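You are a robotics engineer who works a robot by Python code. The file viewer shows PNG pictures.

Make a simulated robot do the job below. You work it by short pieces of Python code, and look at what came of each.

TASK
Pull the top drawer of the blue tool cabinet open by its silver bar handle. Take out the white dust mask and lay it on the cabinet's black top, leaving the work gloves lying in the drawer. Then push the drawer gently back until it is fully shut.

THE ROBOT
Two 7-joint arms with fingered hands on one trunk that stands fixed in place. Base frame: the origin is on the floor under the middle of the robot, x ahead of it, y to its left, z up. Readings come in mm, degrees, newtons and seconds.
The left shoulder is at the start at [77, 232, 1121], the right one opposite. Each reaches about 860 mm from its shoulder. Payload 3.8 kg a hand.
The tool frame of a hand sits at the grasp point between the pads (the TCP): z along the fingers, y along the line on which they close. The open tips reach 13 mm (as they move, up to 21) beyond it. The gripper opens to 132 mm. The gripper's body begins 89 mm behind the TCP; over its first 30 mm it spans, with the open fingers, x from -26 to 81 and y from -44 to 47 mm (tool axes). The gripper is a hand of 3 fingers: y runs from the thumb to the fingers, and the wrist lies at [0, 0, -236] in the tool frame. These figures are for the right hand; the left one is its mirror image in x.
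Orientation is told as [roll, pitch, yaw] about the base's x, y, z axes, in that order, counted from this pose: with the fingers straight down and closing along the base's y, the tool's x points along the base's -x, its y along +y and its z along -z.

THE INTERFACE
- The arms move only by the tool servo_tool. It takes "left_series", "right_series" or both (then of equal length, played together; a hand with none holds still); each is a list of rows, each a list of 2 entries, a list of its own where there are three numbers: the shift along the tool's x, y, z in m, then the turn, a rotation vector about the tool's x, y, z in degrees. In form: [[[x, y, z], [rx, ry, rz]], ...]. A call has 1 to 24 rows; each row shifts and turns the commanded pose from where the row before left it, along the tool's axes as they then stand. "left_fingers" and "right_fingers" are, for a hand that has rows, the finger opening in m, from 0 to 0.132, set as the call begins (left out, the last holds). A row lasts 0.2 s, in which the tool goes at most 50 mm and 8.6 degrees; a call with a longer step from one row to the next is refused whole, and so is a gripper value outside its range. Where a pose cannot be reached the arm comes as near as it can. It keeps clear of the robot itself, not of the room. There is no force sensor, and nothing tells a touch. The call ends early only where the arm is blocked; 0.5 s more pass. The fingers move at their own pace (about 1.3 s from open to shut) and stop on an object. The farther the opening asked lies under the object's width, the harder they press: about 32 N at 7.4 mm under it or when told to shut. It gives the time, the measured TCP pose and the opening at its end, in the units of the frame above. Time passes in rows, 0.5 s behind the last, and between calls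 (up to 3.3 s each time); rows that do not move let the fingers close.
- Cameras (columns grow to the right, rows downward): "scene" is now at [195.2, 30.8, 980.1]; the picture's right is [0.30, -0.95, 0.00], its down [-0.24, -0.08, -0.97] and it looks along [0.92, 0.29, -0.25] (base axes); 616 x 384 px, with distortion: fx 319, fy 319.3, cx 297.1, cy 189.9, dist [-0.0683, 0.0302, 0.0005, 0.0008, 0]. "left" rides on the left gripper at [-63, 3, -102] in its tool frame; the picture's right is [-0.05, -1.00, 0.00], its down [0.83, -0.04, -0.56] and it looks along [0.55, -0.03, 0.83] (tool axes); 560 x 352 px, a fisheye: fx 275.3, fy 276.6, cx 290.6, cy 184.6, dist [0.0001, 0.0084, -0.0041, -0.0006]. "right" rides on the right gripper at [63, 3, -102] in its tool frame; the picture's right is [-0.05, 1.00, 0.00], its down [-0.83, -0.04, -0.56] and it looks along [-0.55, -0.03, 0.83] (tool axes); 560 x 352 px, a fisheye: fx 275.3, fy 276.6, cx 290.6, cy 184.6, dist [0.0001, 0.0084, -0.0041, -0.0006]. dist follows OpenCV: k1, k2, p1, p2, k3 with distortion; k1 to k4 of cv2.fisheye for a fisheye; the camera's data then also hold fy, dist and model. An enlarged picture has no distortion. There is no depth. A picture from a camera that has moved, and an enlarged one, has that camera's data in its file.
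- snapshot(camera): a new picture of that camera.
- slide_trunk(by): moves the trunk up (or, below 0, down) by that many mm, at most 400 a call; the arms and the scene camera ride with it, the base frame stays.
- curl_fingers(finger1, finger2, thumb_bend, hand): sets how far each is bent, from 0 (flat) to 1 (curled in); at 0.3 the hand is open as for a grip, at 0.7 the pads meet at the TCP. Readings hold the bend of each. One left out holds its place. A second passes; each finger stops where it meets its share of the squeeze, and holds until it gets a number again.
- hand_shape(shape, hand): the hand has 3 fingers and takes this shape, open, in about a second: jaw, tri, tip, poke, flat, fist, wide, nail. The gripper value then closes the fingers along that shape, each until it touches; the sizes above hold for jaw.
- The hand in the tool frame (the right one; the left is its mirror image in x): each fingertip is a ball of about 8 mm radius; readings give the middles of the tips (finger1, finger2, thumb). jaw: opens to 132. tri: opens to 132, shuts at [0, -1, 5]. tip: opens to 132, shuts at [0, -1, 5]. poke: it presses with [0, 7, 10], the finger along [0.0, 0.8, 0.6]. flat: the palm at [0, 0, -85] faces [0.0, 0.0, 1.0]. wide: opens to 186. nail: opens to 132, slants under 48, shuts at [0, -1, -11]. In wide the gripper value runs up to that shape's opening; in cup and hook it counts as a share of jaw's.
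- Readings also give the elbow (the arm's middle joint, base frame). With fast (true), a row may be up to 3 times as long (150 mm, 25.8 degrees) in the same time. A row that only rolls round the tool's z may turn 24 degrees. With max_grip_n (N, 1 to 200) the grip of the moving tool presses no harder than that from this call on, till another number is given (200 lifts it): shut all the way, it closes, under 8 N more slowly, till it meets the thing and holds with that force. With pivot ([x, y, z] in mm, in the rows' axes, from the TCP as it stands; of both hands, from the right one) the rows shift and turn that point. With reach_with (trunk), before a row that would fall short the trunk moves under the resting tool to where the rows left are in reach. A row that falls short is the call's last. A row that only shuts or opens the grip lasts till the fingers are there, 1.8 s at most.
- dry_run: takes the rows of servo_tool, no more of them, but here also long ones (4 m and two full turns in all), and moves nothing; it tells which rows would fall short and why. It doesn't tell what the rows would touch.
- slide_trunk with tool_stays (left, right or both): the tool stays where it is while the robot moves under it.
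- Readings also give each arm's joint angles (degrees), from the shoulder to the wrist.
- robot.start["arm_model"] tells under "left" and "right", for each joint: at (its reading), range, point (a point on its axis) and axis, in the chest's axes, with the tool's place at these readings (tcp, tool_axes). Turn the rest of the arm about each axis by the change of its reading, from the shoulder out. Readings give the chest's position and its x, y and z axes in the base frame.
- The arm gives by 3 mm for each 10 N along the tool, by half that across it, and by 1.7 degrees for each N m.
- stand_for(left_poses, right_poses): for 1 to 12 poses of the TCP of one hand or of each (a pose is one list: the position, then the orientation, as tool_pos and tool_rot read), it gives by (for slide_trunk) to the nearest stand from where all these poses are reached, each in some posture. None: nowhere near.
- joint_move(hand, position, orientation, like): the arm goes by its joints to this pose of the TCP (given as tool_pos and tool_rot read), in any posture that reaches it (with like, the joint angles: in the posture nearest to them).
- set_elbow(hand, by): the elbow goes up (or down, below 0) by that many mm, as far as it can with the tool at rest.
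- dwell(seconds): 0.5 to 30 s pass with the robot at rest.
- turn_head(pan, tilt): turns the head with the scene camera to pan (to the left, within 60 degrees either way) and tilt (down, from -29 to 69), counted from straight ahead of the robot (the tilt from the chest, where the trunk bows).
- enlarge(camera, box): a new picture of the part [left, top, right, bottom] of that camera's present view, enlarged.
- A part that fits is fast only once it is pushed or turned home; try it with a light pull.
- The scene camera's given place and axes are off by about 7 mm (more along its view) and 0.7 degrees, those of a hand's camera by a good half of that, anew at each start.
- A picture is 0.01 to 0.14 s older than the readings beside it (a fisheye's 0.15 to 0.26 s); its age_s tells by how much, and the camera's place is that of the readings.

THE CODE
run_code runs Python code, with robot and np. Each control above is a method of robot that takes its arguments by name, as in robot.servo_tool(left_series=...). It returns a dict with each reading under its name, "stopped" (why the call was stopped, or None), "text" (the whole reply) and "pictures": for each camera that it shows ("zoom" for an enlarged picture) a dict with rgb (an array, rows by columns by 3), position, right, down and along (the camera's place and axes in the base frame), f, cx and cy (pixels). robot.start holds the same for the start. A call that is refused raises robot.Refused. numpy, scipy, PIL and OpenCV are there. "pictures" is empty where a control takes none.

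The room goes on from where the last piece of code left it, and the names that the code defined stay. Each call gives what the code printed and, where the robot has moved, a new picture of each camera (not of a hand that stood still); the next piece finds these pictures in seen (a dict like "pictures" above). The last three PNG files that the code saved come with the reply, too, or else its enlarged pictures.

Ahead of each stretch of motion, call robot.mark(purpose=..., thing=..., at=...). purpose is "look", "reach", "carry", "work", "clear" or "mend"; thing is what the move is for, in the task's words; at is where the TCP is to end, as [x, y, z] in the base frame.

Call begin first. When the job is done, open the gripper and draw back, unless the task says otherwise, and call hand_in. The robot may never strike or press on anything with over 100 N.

Request:
begin()

```text
The code runs in /workdir/runs/start0.
clock: 0.0
left_tool_pos: [318.1, 192.7, 1204.8]
left_tool_rot: [-0.1, 0.0, 0.1]
left_width: 131.5
left_shape: jaw
left_bend: [0.3, 0.3, 0.3]
left_fingertips: [[-12.4, 73.9, 5.5], [12.5, 74.0, 4.9], [-0.1, -75.2, 4.2]]
left_joint angles: [146.6, 78.7, -64.9, 110.5, -42.1, 115.2, -11.0]
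left_elbow: [250.3, 442.7, 1291.9]
right_tool_pos: [489.1, -136.7, 1118.1]
right_tool_rot: [0.0, 0.1, -0.1]
right_width: 131.7
right_shape: jaw
right_bend: [0.3, 0.3, 0.3]
right_fingertips: [[11.9, 74.3, 5.2], [-12.3, 74.0, 5.7], [0.2, -74.8, 4.5]]
right_joint angles: [135.0, 61.4, -75.5, 89.1, -64.0, 105.6, 151.8]
right_elbow: [330.8, -374.1, 1261.6]
trunk travel left (down, up): [-400.0, 82.0]
chest position: [33.9, -0.8, 1100.3]
chest axes: [[0.9148, 0.0, -0.4039], [0.0, 1.0, 0.0], [0.4039, 0.0, 0.9148]]
head pan, tilt: [17.7, 14.6]
at 0 s; pictures: scene, right, left
```

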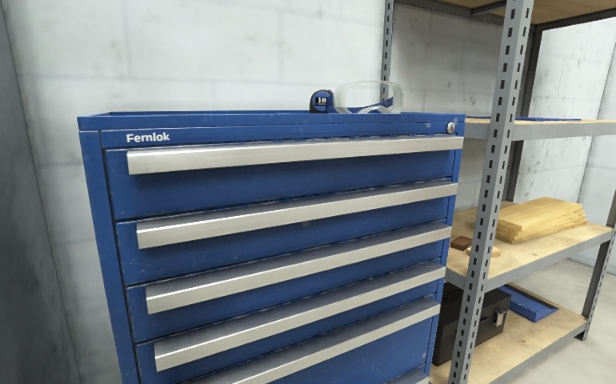

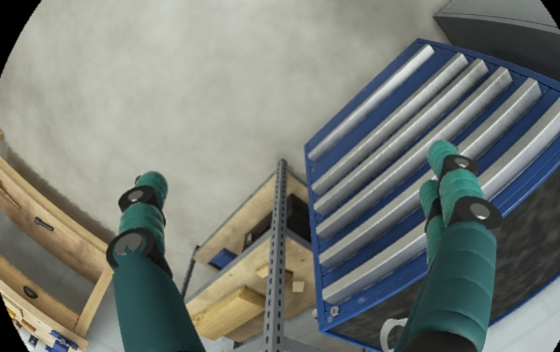

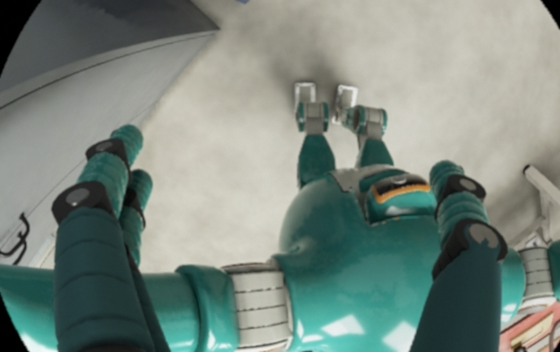

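```python
import json
s=robot.start
print(s.keys())
for k,v in s.items():
    if k not in('pictures','text'): print(k,v)
for c,p in s['pictures'].items():
    print(c,{k:(v if k!='rgb' else v.shape) for k,v in p.items()})
from PIL import Image
def save(p,name,sc=1):
    im=Image.fromarray(p['rgb'] if isinstance(p,dict) else p)
    if sc!=1: im=im.resize((int(im.width*sc),int(im.height*sc)),Image.LANCZOS)
    im.save(name)
save(s['pictures']['scene'],'a.png',2)
save(s['pictures']['right'],'b.png',2)
```

```text
dict_keys(['stopped', 'text', 'clock', 'left_tool_pos', 'left_tool_rot', 'left_width', 'left_shape', 'left_bend', 'left_fingertips', 'left_joint angles', 'left_elbow', 'right_tool_pos', 'right_tool_rot', 'right_width', 'right_shape', 'right_bend', 'right_fingertips', 'right_joint angles', 'right_elbow', 'trunk travel left (down, up)', 'chest position', 'chest axes', 'head pan, tilt', 'pictures', 'arm_model'])
stopped None
clock 0.0
left_tool_pos [318.1, 192.7, 1204.8]
left_tool_rot [-0.1, 0.0, 0.1]
left_width 131.5
left_shape jaw
left_bend [0.3, 0.3, 0.3]
left_fingertips [[-12.4, 73.9, 5.5], [12.5, 74.0, 4.9], [-0.1, -75.2, 4.2]]
left_joint angles [146.6, 78.7, -64.9, 110.5, -42.1, 115.2, -11.0]
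left_elbow [250.3, 442.7, 1291.9]
right_tool_pos [489.1, -136.7, 1118.1]
right_tool_rot [0.0, 0.1, -0.1]
right_width 131.7
right_shape jaw
right_bend [0.3, 0.3, 0.3]
right_fingertips [[11.9, 74.3, 5.2], [-12.3, 74.0, 5.7], [0.2, -74.8, 4.5]]
right_joint angles [135.0, 61.4, -75.5, 89.1, -64.0, 105.6, 151.8]
right_elbow [330.8, -374.1, 1261.6]
trunk travel left (down, up) [-400.0, 82.0]
chest position [33.9, -0.8, 1100.3]
chest axes [[0.9148, 0.0, -0.4039], [0.0, 1.0, 0.0], [0.4039, 0.0, 0.9148]]
head pan, tilt [17.7, 14.6]
arm_model {'left': {'at': [146.59, 78.68, -64.89, 110.45, -42.12, 115.16, -11.0], 'range': [[-66.0, 170.0], [-23.0, 147.0], [-147.0, 147.0], [2.0, 144.0], [-164.0, 164.0], [-115.0, 115.0], [-172.0, 172.0]], 'point': [[20.0, 173.9, 0.0], [31.2, 231.8, 35.8], [56.7, 301.7, 97.7], [118.4, 444.5, 263.8], [125.4, 373.0, 332.9], [122.7, 193.3, 426.1], [144.9, 193.3, 375.8]], 'axis': [[0.0, -0.9553, -0.2955], [-0.8347, -0.1627, 0.5261], [-0.2628, -0.7218, -0.6403], [0.9612, -0.1381, -0.2389], [0.0131, 0.8876, -0.4604], [0.8978, 0.1922, 0.3962], [-0.404, 0.0014, 0.9148]], 'slides': [False, False, False, False, False, False, False], 'tcp': [218.2, 193.0, 209.9], 'tool_axes': [[-0.9148, -0.0014, -0.404], [-0.0007, 1.0, -0.0018], [0.404, -0.0014, -0.9148]]}, 'right': {'at': [135.0, 61.4, -75.5, 89.14, -63.98, 105.59, 151.85], 'range': [[-66.0, 170.0], [-23.0, 147.0], [-147.0, 147.0], [2.0, 144.0], [-164.0, 164.0], [-115.0, 115.0], [-172.0, 172.0]], 'point': [[20.0, -173.9, 0.0], [34.4, -232.6, 33.3], [83.4, -282.6, 100.0], [206.7, -373.8, 268.2], [250.9, -308.6, 329.4], [313.2, -136.9, 416.5], [335.4, -136.9, 366.2]], 'axis': [[0.0, -0.9553, 0.2955], [0.7071, -0.209, -0.6755], [0.5068, -0.5164, 0.6903], [-0.808, -0.0056, 0.5891], [0.3079, 0.8485, 0.4304], [-0.8059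, 0.473, -0.3561], [0.4044, 0.0005, -0.9146]], 'slides': [False, False, False, False, False, False, False], 'tcp': [408.8, -136.8, 200.4], 'tool_axes': [[-0.9146, 0.0013, -0.4044], [0.001, 1.0, 0.001], [0.4044, 0.0005, -0.9146]]}}
scene {'position': array([195.2,  30.8, 980.1]), 'right': array([ 0.3034, -0.9529,  0.    ]), 'down': array([-0.2407, -0.0766, -0.9676]), 'along': array([ 0.922 ,  0.2935, -0.2526]), 'f': 319.0, 'cx': 297.1, 'cy': 189.9, 'fy': 319.3, 'dist': array([-0.0683,  0.0302,  0.0005,  0.0008,  0.    ]), 'model': 'radial', 'age_s': 0.045, 'rgb': (384, 616, 3)}
right {'position': array([ 426.6, -133. , 1221.8]), 'right': array([0.0552, 0.9985, 0.0025]), 'down': array([ 0.8306, -0.0473,  0.5547]), 'along': array([ 0.5541, -0.0285, -0.832 ]), 'f': 275.3, 'cx': 290.6, 'cy': 184.6, 'fy': 276.6, 'dist': array([ 0.0001,  0.0084, -0.0041, -0.0006]), 'model': 'fisheye', 'age_s': 0.236, 'rgb': (352, 560, 3)}
left {'position': array([ 381.8,  196.2, 1307.5]), 'right': array([ 0.0532, -0.9986,  0.0019]), 'down': array([-0.8311, -0.0433,  0.5544]), 'along': array([-0.5536, -0.0311, -0.8323]), 'f': 275.3, 'cx': 290.6, 'cy': 184.6, 'fy': 276.6, 'dist': array([ 0.0001,  0.0084, -0.0041, -0.0006]), 'model': 'fisheye', 'age_s': 0.209, 'rgb': (352, 560, 3)}
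at 0 s; pictures: a.png, b.png
```

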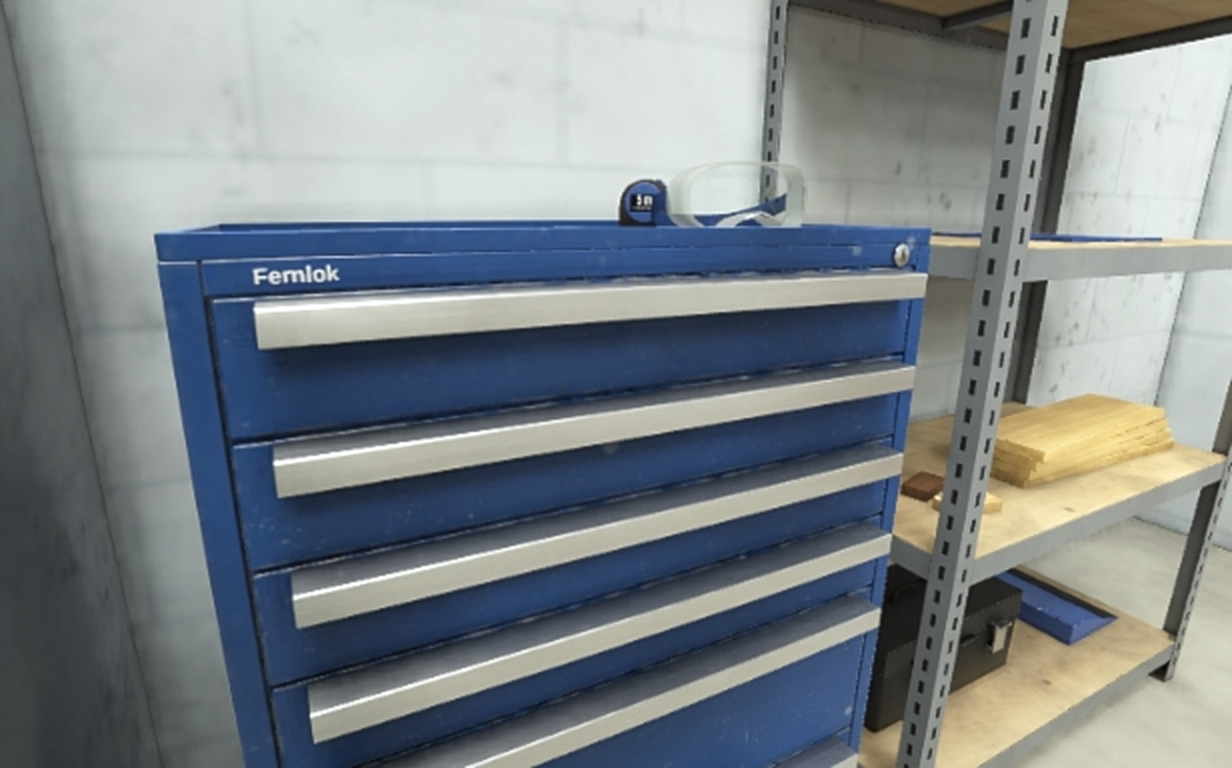

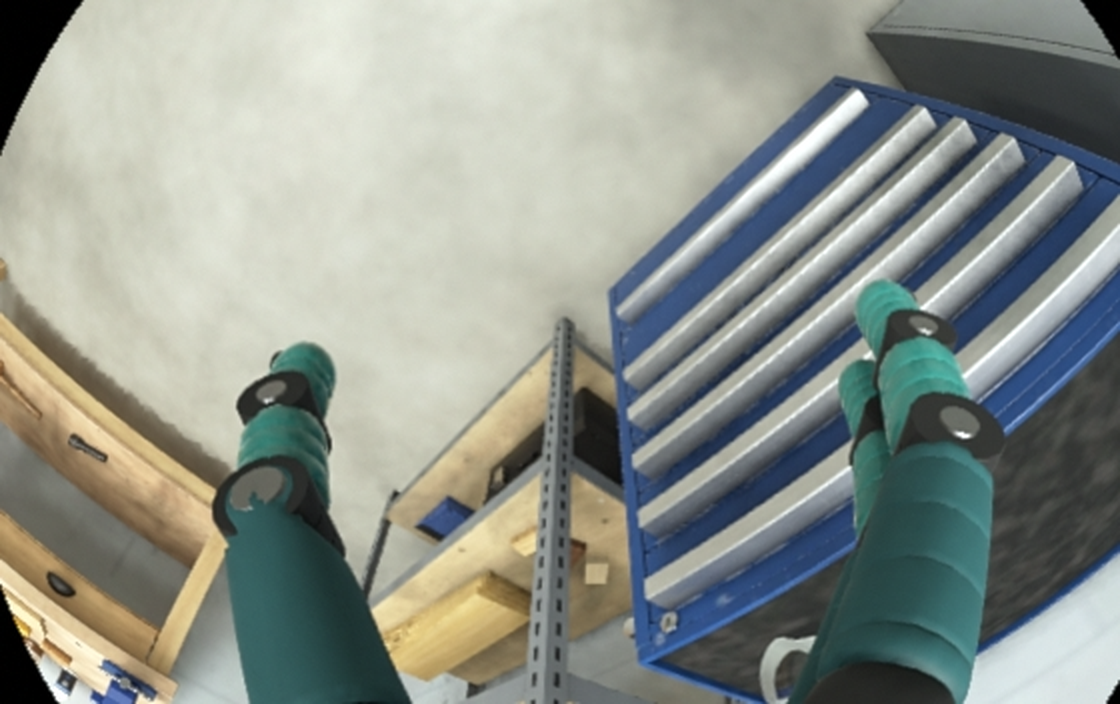

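```python
import cv2
def ray(p,u,v):
    f=p['f'];fy=p.get('fy',f)
    K=np.array([[f,0,p['cx']],[0,fy,p['cy']],[0,0,1.]])
    pt=np.array([[[u,v]]],float)
    m=p.get('model')
    if m=='fisheye': x,y=cv2.fisheye.undistortPoints(pt,K,np.array(p['dist'],float))[0,0]
    elif m=='radial': x,y=cv2.undistortPointsIter(pt,K,np.array(p['dist'],float),None,None,(3,50,1e-9))[0,0]
    else: x,y=(u-p['cx'])/f,(v-p['cy'])/fy
    d=np.array(p['right'])*x+np.array(p['down'])*y+np.array(p['along'])
    return np.array(p['position'],float),d/np.linalg.norm(d)
def proj(p,P):
    P=np.atleast_2d(np.array(P,float))-p['position']
    c=np.stack([P@p['right'],P@p['down'],P@p['along']],1)
    f=p['f'];fy=p.get('fy',f);m=p.get('model')
    if m=='fisheye':
        r=np.hypot(c[:,0],c[:,1]);th=np.arctan2(r,c[:,2]);k=p['dist']
        td=th*(1+k[0]*th**2+k[1]*th**4+k[2]*th**6+k[3]*th**8)
        x=c[:,0]/r*td;y=c[:,1]/r*td
    else:
        x=c[:,0]/c[:,2];y=c[:,1]/c[:,2]
        if m=='radial':
            k1,k2,p1,p2,k3=p['dist'];r2=x*x+y*y;g=1+k1*r2+k2*r2**2+k3*r2**3
            x,y=x*g+2*p1*x*y+p2*(r2+2*x*x),y*g+p1*(r2+2*y*y)+2*p2*x*y
    return np.stack([p['cx']+f*x,p['cy']+fy*y],1)
def tri(*rs):
    A=np.zeros((3,3));b=np.zeros(3)
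    for o,d in rs:
        M=np.eye(3)-np.outer(d,d);A+=M;b+=M@o
    X=np.linalg.solve(A,b)
    return X,[float(np.linalg.norm((np.eye(3)-np.outer(d,d))@(X-o))) for o,d in rs]
def onplane(r,p0,n):
    o,d=r;return o+d*(np.dot(np.array(p0)-o,n)/np.dot(d,n))
def onz(r,z): return onplane(r,[0,0,z],[0,0,1])
np.set_printoptions(precision=1,suppress=True)
def zoom(cam,box,name=None):
    r=robot.enlarge(camera=cam,box=box);z=r['pictures']['zoom']
    if name: save(z,name)
    return z
S0=s['pictures']['scene'];R0=s['pictures']['right']
z1=zoom('scene',[70,100,190,190],'a.png')
z2=zoom('scene',[390,100,480,190],'b.png')
z3=zoom('right',[295,255,385,345],'c.png')
for z in(z1,z2,z3):print({k:(v if k!='rgb' else v.shape) for k,v in z.items()})
```

```text
{'position': array([195.2,  30.8, 980.1]), 'right': array([ 0.3, -1. ,  0. ]), 'down': array([-0.2, -0.1, -1. ]), 'along': array([ 0.9,  0.3, -0.3]), 'f': 1320.6, 'cx': 1017.6, 'cy': 384.6, 'age_s': 0.045, 'rgb': (385, 616, 3)}
{'position': array([195.2,  30.8, 980.1]), 'right': array([ 0.3, -1. ,  0. ]), 'down': array([-0.2, -0.1, -1. ]), 'along': array([ 0.9,  0.3, -0.3]), 'f': 1333.0, 'cx': -278.2, 'cy': 384.5, 'age_s': 0.045, 'rgb': (385, 616, 3)}
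{'position': array([ 426.6, -133. , 1221.8]), 'right': array([0.1, 1. , 0. ]), 'down': array([ 0.8, -0. ,  0.6]), 'along': array([ 0.6, -0. , -0.8]), 'f': 1315.8, 'cx': 2.3, 'cy': -342.4, 'age_s': 0.236, 'rgb': (560, 560, 3)}
at 0 s; pictures: a.png, b.png, c.png
```

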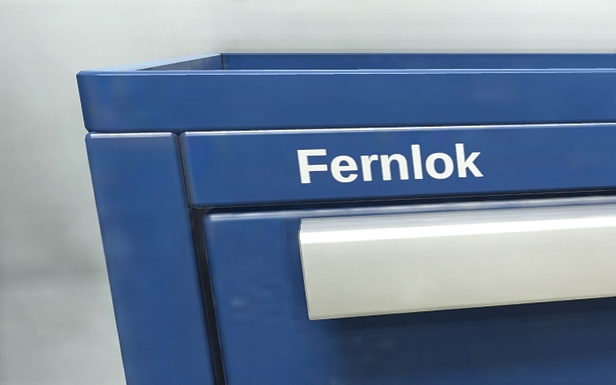

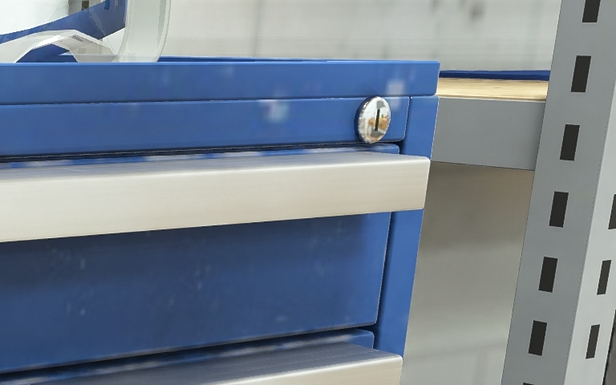

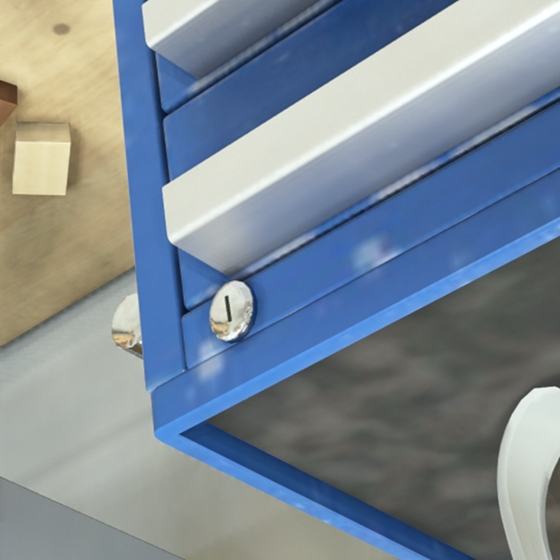

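```python
for n,a,b in [('corner',(439,62),(156,437)),('h ft',(430,158),(170,243)),('h fb',(424,207),(163,187)),('h bt',(393,152),(228,277)),('lock',(377,119),(228,309)),('h2 ft',(403,357),(150,47))]:
    print(n,tri(ray(z2,*a),ray(z3,*b)))
z4=zoom('right',[440,30,560,130],'a.png')
z5=zoom('scene',[100,190,220,330],'b.png')
z6=zoom('scene',[290,70,420,130],'c.png')
```

```text
corner (array([ 957.7, -102.8,  967.8]), [0.18627853316986334, 0.1862785331698615])
h ft (array([898.5, -93.9, 925.1]), [0.3199784998008131, 0.3199784998007324])
h fb (array([896.6, -94. , 902.2]), [0.07342117360641964, 0.07342117360645779])
h bt (array([912.5, -75.9, 928.6]), [4.951550943905266, 4.951550943905304])
lock (array([917.9, -72.6, 941.3]), [0.3257672395373055, 0.3257672395373205])
h2 ft (array([900.1, -93.1, 829. ]), [1.1439300984659797, 1.1439300984658916])
at 0 s; pictures: a.png, b.png, c.png
```

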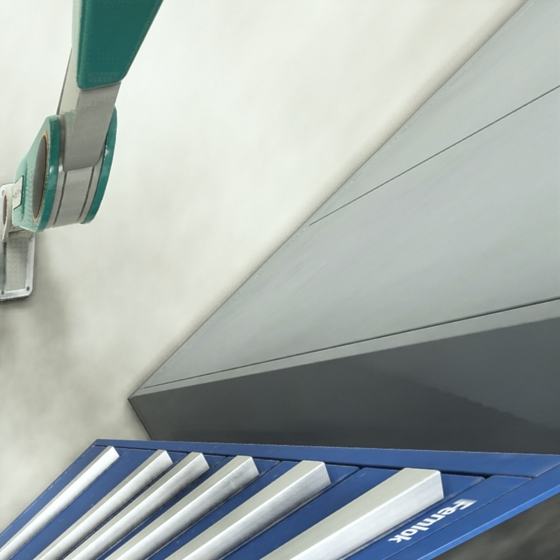

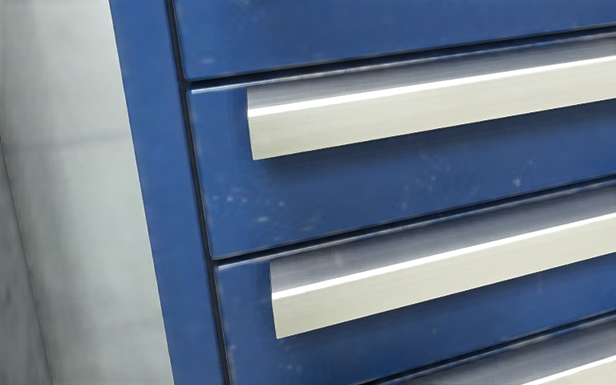

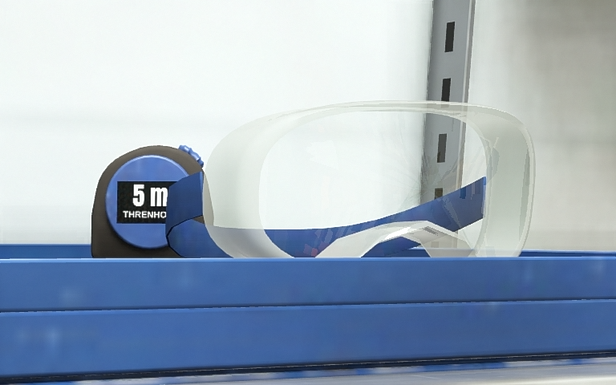

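```python
z7=zoom('right',[510,65,560,115],'a.png')
z8=zoom('scene',[100,135,160,185],'b.png')
z9=zoom('right',[400,20,480,90],'c.png')
for n,a,b in [('h ft',(301,234),(440,471)),('h fb',(309,319),(404,468)),('h bt',(300,218),(444,498))]:
    print(n,tri(ray(z1,*a),ray(z4,*b)))
for n,a,b in [('h2 ft',(248,113),(324,462)),('h2 fb',(253,159),(302,461)),('h2 bt',(247,88),(331,484))]:
    print(n,tri(ray(z5,*a),ray(z4,*b)))
```

```text
h ft (array([481.7, 327.2, 926.3]), [2.794923479419461, 2.7949234794194515])
h fb (array([481.5, 327.8, 902.1]), [3.345774475487685, 3.3457744754876755])
h bt (array([505.9, 351.8, 926.6]), [3.014480439534375, 3.014480439534423])
h2 ft (array([482.7, 329.5, 829.6]), [2.6356844705884073, 2.635684470588708])
h2 fb (array([483.3, 330.2, 805.7]), [3.4862201092897207, 3.4862201092895875])
h2 bt (array([507.8, 354.1, 829.9]), [2.7251590403280437, 2.7251590403280725])
at 0 s; pictures: a.png, b.png, c.png
```

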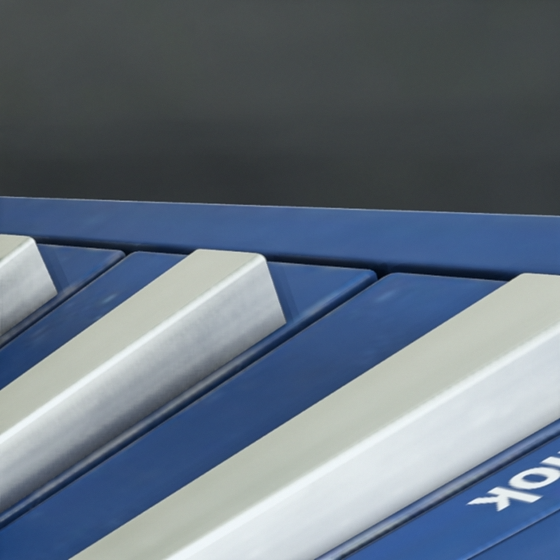

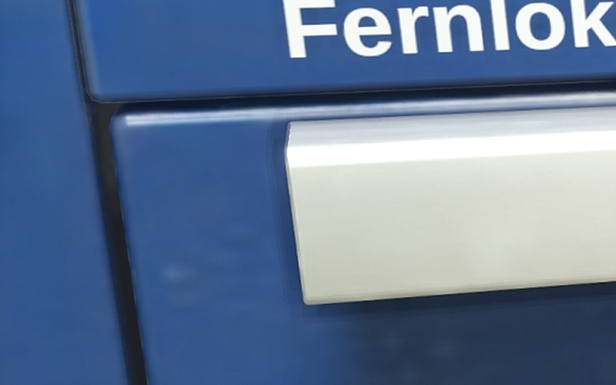

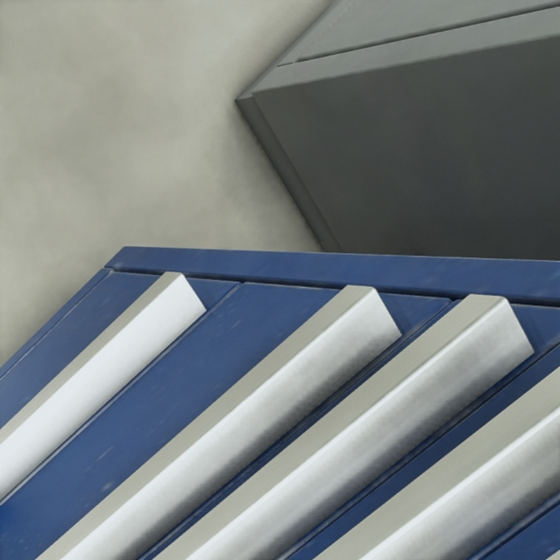

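```python
from scipy.spatial.transform import Rotation as Rot, Slerp
from scipy.optimize import least_squares
R0m=np.diag([-1.,1,-1])
def rpy2R(r): return Rot.from_euler('xyz',r,degrees=True).as_matrix()@R0m
def R2rpy(R): return Rot.from_matrix(R@R0m.T).as_euler('xyz',degrees=True)
last=dict(s)
def upd(r):
    global last
    last={**last,**{k:v for k,v in r.items() if k!='pictures'}}
    return r
def pose(h): return np.array(last[h+'_tool_pos'],float),rpy2R(last[h+'_tool_rot'])
def fk(h,q,st=None):
    st=st or last
    m=s['arm_model'][h];T=np.eye(4);pts=[]
    for i in range(7):
        p=np.array(m['point'][i]);a=np.array(m['axis'][i]);a=a/np.linalg.norm(a)
        pts.append(T[:3,:3]@p+T[:3,3])
        R=Rot.from_rotvec(a*np.radians(q[i]-m['at'][i])).as_matrix()
        M=np.eye(4);M[:3,:3]=R;M[:3,3]=p-R@p;T=T@M
    C=np.array(st['chest axes']).T;c=np.array(st['chest position'])
    P=C@(T[:3,:3]@np.array(m['tcp'])+T[:3,3])+c
    R=C@T[:3,:3]@np.array(m['tool_axes']).T
    return P,R,np.array(pts)@C.T+c
def ik(h,P,R,q0,w=0.02):
    rg=np.array(s['arm_model'][h]['range'],float)
    q0=np.clip(q0,rg[:,0]+1e-3,rg[:,1]-1e-3)
    def f(q):
        p,r,_=fk(h,q)
        return np.r_[p-P,Rot.from_matrix(r@R.T).as_rotvec()*300,w*(q-q0)]
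    o=least_squares(f,q0,bounds=(rg[:,0],rg[:,1]))
    return o.x,np.linalg.norm(o.fun[:6])
HL=np.array([481.7,327.3,0]);HR=np.array([897.6,-94,0])
U=(HR-HL)/np.linalg.norm(HR-HL);Z=np.array([0,0,1.]);N=np.cross(Z,U)
HC=(HL+HR)/2
def cab(u,n,z): return HC+U*u+N*n+Z*z
def uncab(P): d=np.array(P)-HC;return np.array([d@U,d@N,d[2]])
def frame(z,y):
    z=np.array(z,float);z/=np.linalg.norm(z);y=np.array(y,float);y=y-z*(y@z);y/=np.linalg.norm(y)
    return np.stack([np.cross(y,z),y,z],1)
def rows_from(P0,Rr0,wps):
    rows=[];P,R=P0,Rr0
    for Pn,Rn in wps:
        rows.append([(R.T@(Pn-P)/1000).tolist(),Rot.from_matrix(R.T@Rn).as_rotvec(degrees=True).tolist()]);P,R=Pn,Rn
    return rows
print(U*1000,N*1000,HC,np.linalg.norm(HR-HL))
print(fk('right',s['right_joint angles']))
P0,Rr0=pose('right')
for nm,sg in(('fingers up',1),('fingers down',-1)):
  for pit in(0,15):
    zt=N*np.cos(np.radians(pit))-Z*np.sin(np.radians(pit))
    Rg=frame(zt,Z*sg)
    q=np.array(s['right_joint angles']);sl=Slerp([0,1],Rot.from_matrix([Rr0,Rg]))
    Pp=cab(0,-70,920)
    for t in np.linspace(0,1,11)[1:]:
        q,e=ik('right',P0+(Pp-P0)*t,sl(t).as_matrix(),q)
    print(nm,pit,'pre',q,e,fk('right',q)[2][3])
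    for n_ in(18,-100,-200,-300,-350):
        q,e=ik('right',cab(0,n_,914),Rg,q);print('   ',n_,q,round(e,1),fk('right',q)[2][3])
    r=robot.dry_run(right_series=rows_from(P0,Rr0,[(Pp,Rg),(cab(0,18,914),Rg),(cab(0,-200,914),Rg),(cab(0,-300,914),Rg)]))
    print(r['text'])
print(uncab([195,31,980]),uncab([77,232,1121]),uncab([77,-232,1121]))
```

```text
[ 702.5 -711.7    0. ] [711.7 702.5  -0. ] [689.6 116.7   0. ] 592.002111482721
(array([ 489. , -137.7, 1118.6]), array([[-1.,  0.,  0.],
       [ 0.,  1.,  0.],
       [-0.,  0., -1.]]), array([[  52.2, -174.7, 1092.2],
       [  78.8, -233.4, 1116.9],
       [ 150.6, -283.4, 1158.1],
       [ 331.3, -374.6, 1262.2],
       [ 396.5, -309.5, 1300.3],
       [ 488.8, -137.8, 1354.9],
       [ 488.8, -137.8, 1299.9]]))
fingers up 0 pre [ 122.3   35.8 -130.6   96.6  -41.8  -59.4  159. ] 0.0021847869218254044 [ 399.2 -267.7 1155.8]
    18 [ 118.8   24.2 -127.2   73.2  -41.8  -48.3  166.3] 0.0 [ 402.8 -208.7 1120.4]
    -100 [ 122.1   38.7 -132.3  102.3  -43.4  -63.   157.3] 0.0 [ 396.7 -284.5 1157.7]
    -200 [ 122.5   49.6 -138.9  120.   -50.8  -72.2  152. ] 0.0 [ 379.  -344.8 1169.9]
    -300 [ 120.1   62.5 -147.   132.9  -64.2  -76.4  146.8] 0.0 [ 343.9 -413.8 1168.1]
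    -350 [ 115.    73.9 -147.   137.5  -74.2  -71.9  143.8] 0.0 [ 301.4 -466.9 1157.2]
every row is in reach
right fingertips at the last pose, as now bent (base frame): [[471.0, -82.0, 989.0], [488.0, -99.0, 989.0], [479.0, -91.0, 840.0]]
fingers up 15 pre [ 136.1   33.  -139.5  100.   -31.2  -45.8  164.7] 0.002085074525155847 [ 383.6 -237.1 1225.9]
    18 [ 130.3   23.1 -135.    77.   -32.1  -33.6  170.2] 0.0 [ 392.9 -188.8 1182.4]
    -100 [ 136.3   35.7 -141.1  106.1  -32.3  -49.8  163.1] 0.0 [ 381.7 -252.5 1229.6]
    -200 [ 137.7   47.1 -147.   124.6  -38.5  -59.3  156.7] 0.0 [ 365.3 -315.6 1243.1]
    -300 [ 131.2   69.2 -147.   138.9  -49.5  -56.2  142.3] 0.0 [ 315.  -431.5 1216.2]
    -350 [ 126.8   83.  -147.   144.   -57.5  -49.8  137.1] 0.4 [ 261.5 -488.6 1197.7]
every row is in reach
right fingertips at the last pose, as now bent (base frame): [[484.0, -69.0, 985.0], [501.0, -86.0, 985.0], [465.0, -105.0, 841.0]]
fingers down 0 pre [ 148.5   -0.3 -147.   101.8 -164.    74.   170.8] 132.79457187143254 [ 321.5  -52.7 1232.5]
    18 [ 140.5   -1.6 -147.    76.4 -164.    54.5  162.3] 125.1 [ 339.3  -55.8 1190.2]
    -100 [ 148.9   -0.5 -147.   107.9 -164.    80.   172. ] 135.5 [ 320.1  -51.8 1234.1]
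    -200 [ 148.8    0.3 -147.   126.3 -164.    98.1  172. ] 144.3 [ 322.3  -55.5 1235.1]
    -300 [ 145.2    1.1 -147.   142.4 -164.   115.   172. ] 155.6 [ 333.9  -62.6 1219.8]
    -350 [ 144.2    1.8 -147.   144.  -164.   115.   172. ] 168.9 [ 338.3  -67.4 1216.4]
right hand would fall short: row 1, 2, 3, 4 (row 1: joint 5 at its end (1 is at the shoulder); short by 96.0 mm and 44.0 degrees; another posture of the arm reaches the last pose; with reach_with the robot looks for a place from which the rows are in reach)
right fingertips at the last pose, as now bent (base frame): [[488.0, -99.0, 841.0], [471.0, -82.0, 841.0], [479.0, -91.0, 990.0]]
fingers down 15 pre [  78.3   42.3  -57.2  100.5 -164.    31.4   52.9] 0.0036780958473246798 [ 346.6 -361.6  968.3]
    18 [  87.6   30.   -61.6   77.3 -160.2   23.2   50.2] 0.0 [ 377.3 -281.8  984.8]
    -100 [  72.6   44.7  -53.4  106.5 -164.    33.    50. ] 0.0 [ 327.1 -382.8  951.9]
    -200 [  57.7   55.8  -44.4  124.9 -164.    35.3   48.1] 0.0 [ 261.1 -454.3  940.6]
    -300 [  37.5   67.8  -31.1  138.8 -164.    30.4   47.7] 0.0 [ 172.3 -517.4  957.7]
    -350 [  22.4   73.2  -20.1  143.6 -164.    24.5   47.4] 0.0 [ 117.3 -541.7  978.8]
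every row is in reach
right fingertips at the last pose, as now bent (base frame): [[474.0, -113.0, 842.0], [457.0, -96.0, 842.0], [492.0, -78.0, 986.0]]
[-286.6 -412.2  980. ] [-512.5 -355.  1121. ] [-182.3 -680.9 1121. ]
at 0 s; pictures: scene
```

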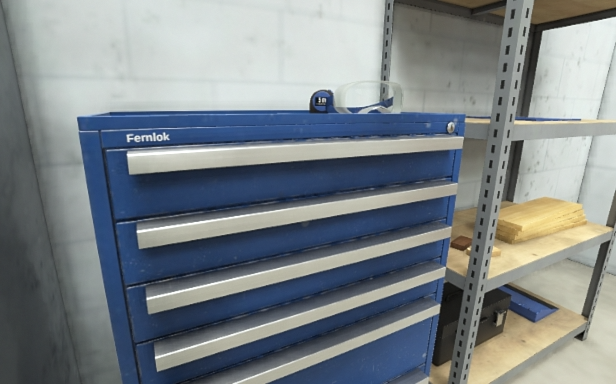

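```python
L0=s['pictures']['left']
def draw(p,pts,name,sc=2,lines=()):
    im=cv2.resize(p['rgb'],None,fx=sc,fy=sc,interpolation=cv2.INTER_CUBIC).copy()
    for P in pts:
        u,v=(proj(p,P)[0]+0.5)*sc-0.5
        if abs(u)<1e4 and abs(v)<1e4: cv2.circle(im,(int(round(u)),int(round(v))),3,(255,0,0),-1)
    for a,b in lines:
        uv=(proj(p,np.linspace(a,b,40))+0.5)*sc-0.5
        cv2.polylines(im,[np.clip(uv,-5000,5000).round().astype(np.int32)],False,(255,255,0),1)
    Image.fromarray(im).save(name)
ln=[]
for d in(200,250,300,350): ln.append((cab(-320,-d,926),cab(320,-d,926)))
ln.append((cab(-320,0,926),cab(-320,-350,926)))
draw(L0,[[195,31,980],[77,232,1121]],'a.png',2,ln)
zb=zoom('left',[270,60,520,310],'b.png')
zc=zoom('right',[180,0,520,120],'c.png')
```

```text
at 0 s; pictures: a.png, b.png, c.png
```

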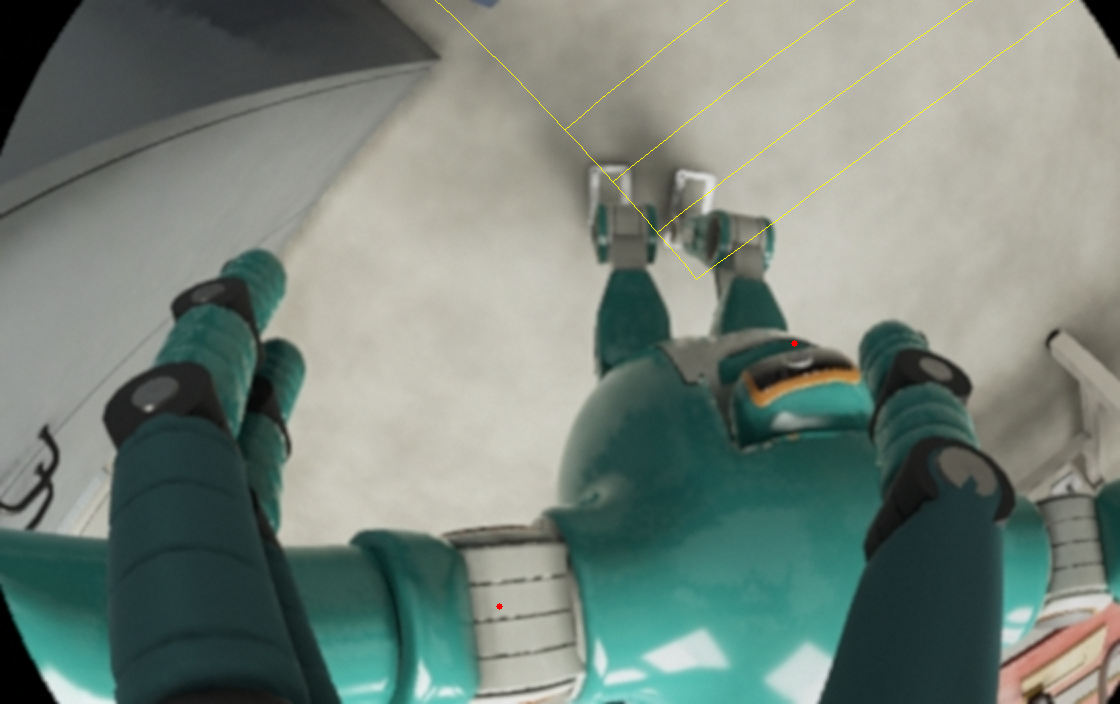

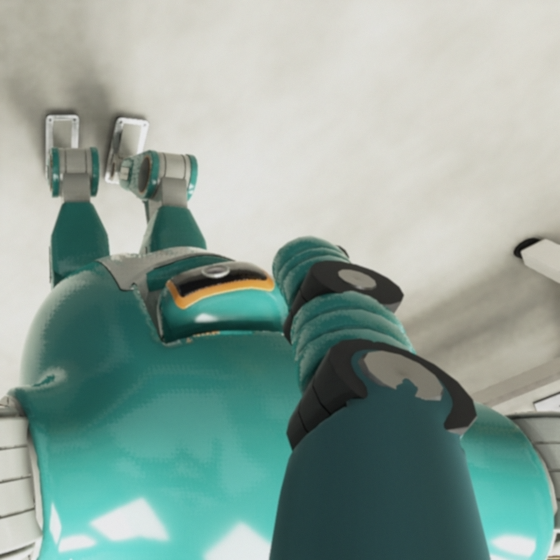

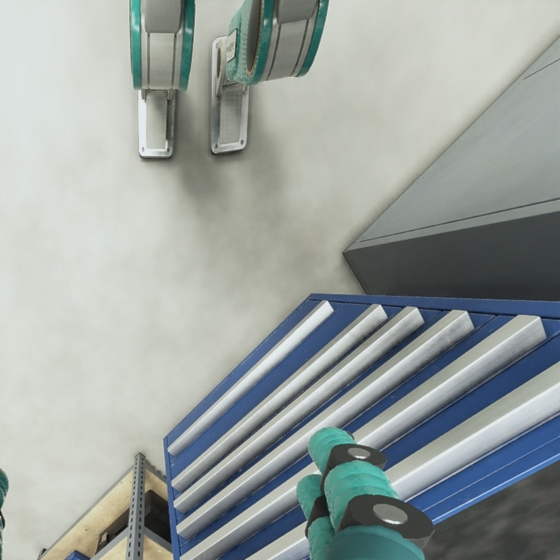

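```python
for nm,p,uv in [('locker corner',zc,(343,251)),('locker door line',zc,(560,38)),('locker side',zc,(366,294)),('cab corner L',zc,(310,294)),('cab corner R',zc,(164,438)),('post',zc,(140,453)),('lockerL',L0,(220,28)),('lockerL2',L0,(145,122))]:
    P=onz(ray(p,*uv),0);print(nm,P,uncab(P))
# cabinet top
print('TL',uncab(onplane(ray(z1,77,71),cab(0,35,0),N)),'TR',uncab([957.7,-102.8,967.8]))
print('back left',uncab(onplane(ray(z1,221,54),cab(-350,35,0),U)))
print('drawer TL',uncab(onplane(ray(z1,203,211),cab(0,35,0),N)),'drawer BL',uncab(onplane(ray(z5,187,78),cab(0,35,0),N)))
print('goggle',uncab(onz(ray(z3,540,390),1020)))
```

```text
locker corner [370.1 515.9   0. ] [-508.6   53.1    0. ]
locker door line [-29.3 927.3   0. ] [-1082.     57.9     0. ]
locker side [496.7 634.6   0. ] [-504.2  226.5    0. ]
cab corner L [485.7 437.1   0. ] [-371.3   80.     0. ]
cab corner R [1013.7  -91.3    0. ] [375.7  84.5   0. ]
post [1085.  -206.5    0. ] [507.7  54.4   0. ]
lockerL [351.3 515.7   0. ] [-521.7   39.6    0. ]
lockerL2 [-119.2  967.     0. ] [-1173.4    21.8     0. ]
TL [-347.2   35.   971.9] TR [344.5  36.6 967.8]
back left [-350.   672.   970.7]
drawer TL [-322.9   35.   932.2] drawer BL [-323.   35.  842.]
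goggle [ 177.8   19.  1020. ]
at 0 s; pictures: none, as the robot has not moved
```

```python
def bez(pts,t):
    pts=[np.array(p,float) for p in pts]
    while len(pts)>1: pts=[a+(b-a)*t for a,b in zip(pts[:-1],pts[1:])]
    return pts[0]
def ease(n,a=0.25):
    t=(np.arange(n)+0.5)/n;v=np.minimum(1,np.minimum(t,1-t)/a*0.75+0.25);c=np.cumsum(v);return c/c[-1]
def path(P0,Ra,ctrl,Rb,n,rend=1.0,rstart=0.0):
    pts=[P0]+list(ctrl);tt=np.linspace(0,1,200);C=np.array([bez(pts,t) for t in tt])
    L=np.r_[0,np.cumsum(np.linalg.norm(np.diff(C,axis=0),axis=1))]
    sl=Slerp([0,1],Rot.from_matrix([Ra,Rb]));out=[]
    for e in ease(n):
        t=np.interp(e*L[-1],L,tt) if L[-1]>1e-6 else e
        out.append((bez(pts,t),sl(float(np.clip((e-rstart)/(rend-rstart),0,1))).as_matrix()))
    return out
def chk(rows): return round(max(np.linalg.norm(r[0]) for r in rows)*1000,1),round(max(np.linalg.norm(r[1]) for r in rows),1),len(rows)
def show(r,hs=('right','left')):
    print('stopped',r['stopped'],'clock',r.get('clock'))
    for h in hs:
        if h+'_tool_pos' in r: print(h,r[h+'_tool_pos'],uncab(r[h+'_tool_pos']),r[h+'_tool_rot'],'w',r[h+'_width'],'q',r.get(h+'_joint angles'),'elb',uncab(r[h+'_elbow']),r.get(h+'_bend'),r.get(h+'_fingertips'))
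    print('chest',r.get('chest position'))
RG=frame(N,Z)
P0,Rr0=pose('right')
wp=path(P0,Rr0,[cab(10,-220,930),cab(0,-140,914),cab(0,-50,914)],RG,17,rend=0.95)
rows=rows_from(P0,Rr0,wp);print(chk(rows))
d=robot.dry_run(right_series=rows);print(d['text'])
if 'every row is in reach' in d['text'] and chk(rows)[1]<8.6:
    robot.mark(purpose='reach',thing="top drawer's silver bar handle",at=cab(0,18,914).tolist())
    r=upd(robot.servo_tool(right_series=rows,right_fingers=0.066));show(r)
```

```text
(np.float64(26.3), np.float64(7.5), 17)
every row is in reach
right fingertips at the last pose, as now bent (base frame): [[649.0, 94.0, 990.0], [666.0, 77.0, 990.0], [657.0, 85.0, 841.0]]
stopped None clock 4.2
right [654.9, 81.2, 915.4] [  0.8 -49.6 915.4] [90.2, -0.1, -45.5] w 66.0 q [111.3, 39.8, -113.7, 92.0, -46.0, -48.5, 148.7] elb [  89.5 -499.6 1104. ] [0.5, 0.5, 0.5] [[11.9, 41.5, 4.8], [-12.3, 40.5, 5.7], [0.0, -42.0, 3.9]]
left [318.3, 192.8, 1204.7] [-315.1 -210.8 1204.7] [-0.1, 0.0, 0.1] w 131.5 q [147.3, 78.6, -65.1, 110.2, -41.9, 115.4, -11.0] elb [-543.   -83.3 1292.4] [0.3, 0.3, 0.3] [[-12.4, 73.9, 5.5], [12.5, 74.0, 4.9], [-0.1, -75.2, 4.2]]
chest [35.4, 0.0, 1100.1]
at 4 s; pictures: scene, right
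```

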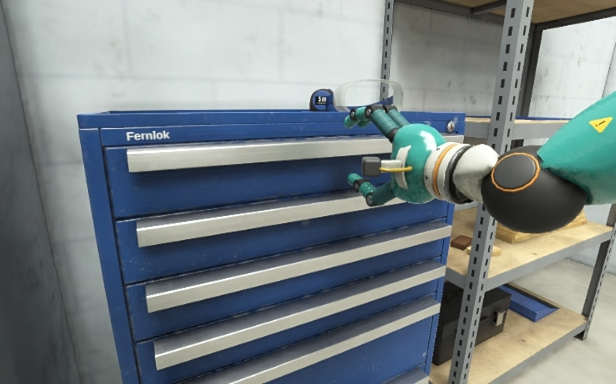

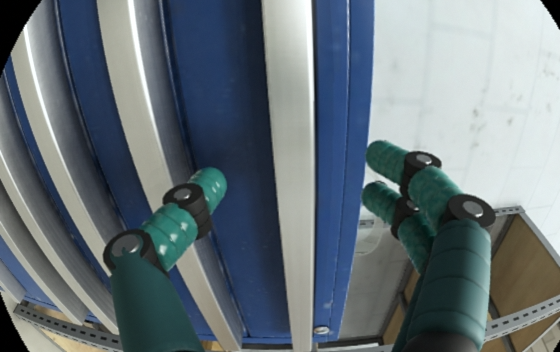

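```python
R1=seen['right'];S1=seen['scene']
ln=[(cab(-296,0,926),cab(296,0,926)),(cab(-296,0,902),cab(296,0,902)),(cab(-296,0,829.5),cab(296,0,829.5)),(cab(-296,0,805.5),cab(296,0,805.5)),(cab(-296,35,829.5),cab(296,35,829.5)),(cab(-347,35,970),cab(345,35,970))]
P,R=pose('right')
tips=[P+R@np.array(t) for t in last['right_fingertips']]
draw(R1,tips,'a.png',2,ln)
za=zoom('right',[110,60,390,240],'b.png')
zs=zoom('scene',[320,90,440,220],'c.png')
print([proj(zs,t) for t in tips])
```

```text
[array([[227.9,  98.7]]), array([[267. ,  99.6]]), array([[240.6, 267.3]])]
at 4 s; pictures: a.png, b.png, c.png
```

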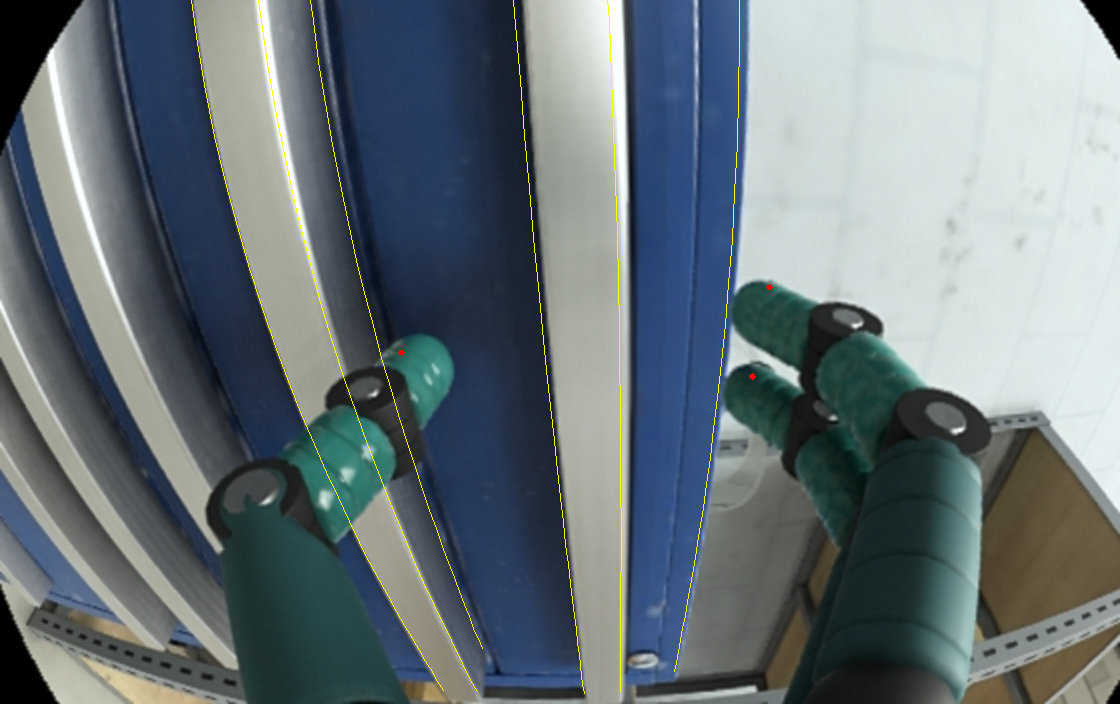

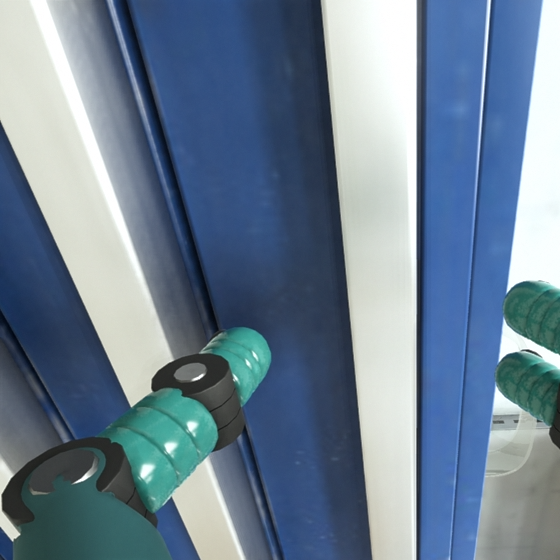

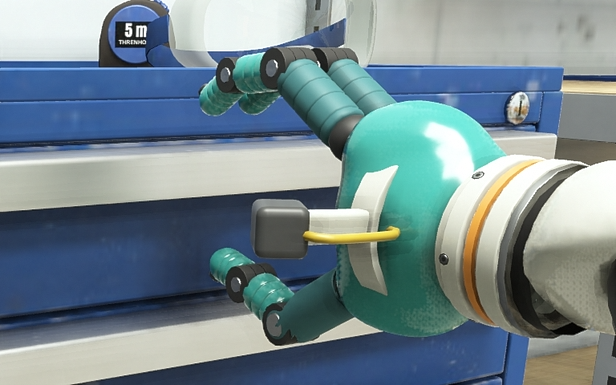

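```python
def l2(p,uv):
    o,d=ray(p,*uv);return uncab(o)[1:],np.array([d@N,d[2]])
def x2(a,b):
    t=np.linalg.solve(np.stack([a[1],-b[1]],1),b[0]-a[0]);return a[0]+a[1]*t[0]
print('top edge',x2(l2(za,(413,250)),l2(z3,(400,101))),x2(l2(za,(413,250)),l2(z7,(300,482))))
print('bottom edge',x2(l2(za,(345,250)),l2(z3,(400,33))),x2(l2(za,(345,250)),l2(z7,(300,417))))
for nm,uv in[('h1 top',(416,250)),('h1 bot',(345,250)),('h2 top',(134,250)),('h2 bot',(85,250))]:
    print(nm,uncab(onplane(ray(za,*uv),HC,N)))
print(za['position'],uncab(za['position']))
draw(z3,[], 'a.png',1,[(cab(-296,0,929),cab(296,0,929)),(cab(-296,0,905),cab(296,0,905)),(cab(-296,35,929),cab(296,35,929))])
draw(z7,[], 'b.png',1,[(cab(-296,0,929),cab(296,0,929)),(cab(-296,0,905),cab(296,0,905)),(cab(-296,35,929),cab(296,35,929))])
draw(za,[], 'c.png',1,[(cab(-296,0,929),cab(296,0,929)),(cab(-296,0,905),cab(296,0,905)),(cab(-296,0,829),cab(296,0,829)),(cab(-296,0,805),cab(296,0,805)),(cab(-296,35,829),cab(296,35,829))])
```

```text
top edge [ -4.2 928.1] [ -5.8 928. ]
bottom edge [ -6.5 905.3] [ -4.4 905.2]
h1 top [ -4.9  -0.  929.4]
h1 bot [ -6.2  -0.  904.8]
h2 top [-10.   -0.  831.7]
h2 bot [-10.9  -0.  814.8]
[539.   55.2 918. ] [ -62.1 -150.4  918. ]
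at 4 s; pictures: a.png, b.png, c.png
```

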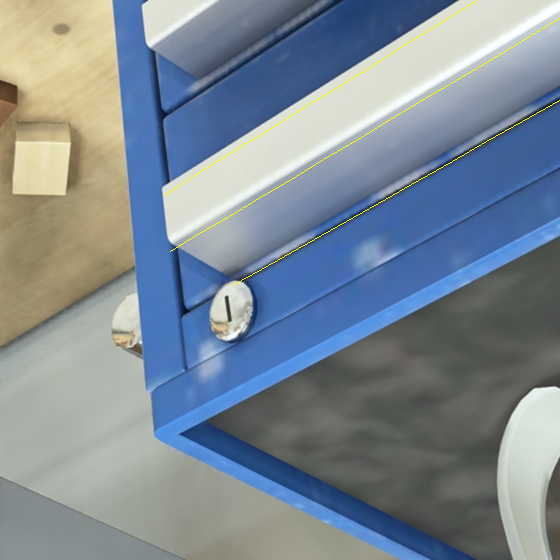

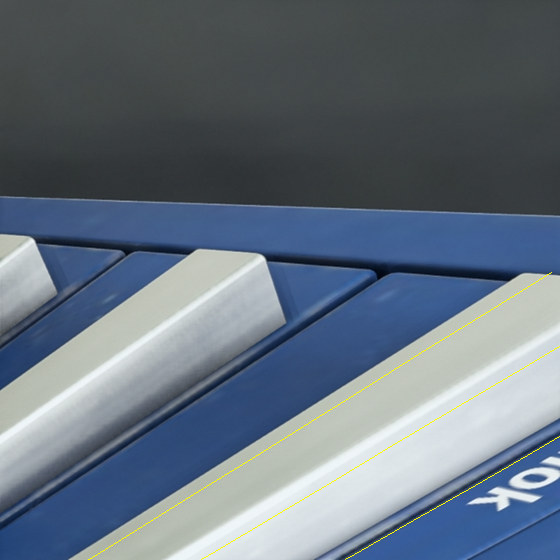

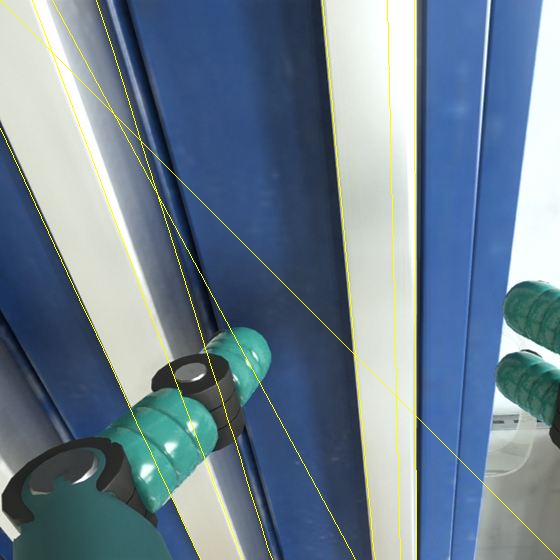

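```python
P0,Rr0=pose('right')
G=cab(0,10,917)
rows=rows_from(P0,Rr0,path(P0,Rr0,[G],RG,5));print(chk(rows))
robot.mark(purpose='reach',thing="top drawer's silver bar handle",at=G.tolist())
r=upd(robot.servo_tool(right_series=rows));show(r,['right'])
r=upd(robot.servo_tool(right_series=[[[0,0,0],[0,0,0]]],right_fingers=0.0));show(r,['right'])
zs=zoom('scene',[310,110,410,200],'a.png')
za=zoom('right',[190,80,400,260],'b.png')
```

```text
(np.float64(14.6), np.float64(0.1), 5)
stopped None clock 5.5
right [690.1, 121.1, 916.7] [ -2.9   3.4 916.7] [90.3, 0.0, -45.2] w 66.3 q [109.1, 31.8, -109.2, 77.4, -47.7, -41.0, 152.1] elb [  67.2 -468.5 1083. ] [0.5, 0.5, 0.5] [[11.9, 41.5, 4.8], [-12.3, 40.5, 5.7], [0.0, -42.0, 3.9]]
chest [32.1, -0.8, 1100.5]
stopped None clock 10.9
right [693.1, 123.2, 910.4] [ -2.2   7.1 910.4] [90.9, 0.3, -45.1] w 16.7 q [108.0, 31.1, -109.0, 76.0, -49.3, -41.6, 153.1] elb [  63.9 -467.7 1075.2] [0.62, 0.62, 0.73] [[12.0, 22.9, 1.3], [-11.6, 23.4, 1.9], [0.3, 2.2, -0.3]]
chest [35.0, -0.3, 1100.7]
at 11 s; pictures: scene, right, a.png, b.png
```

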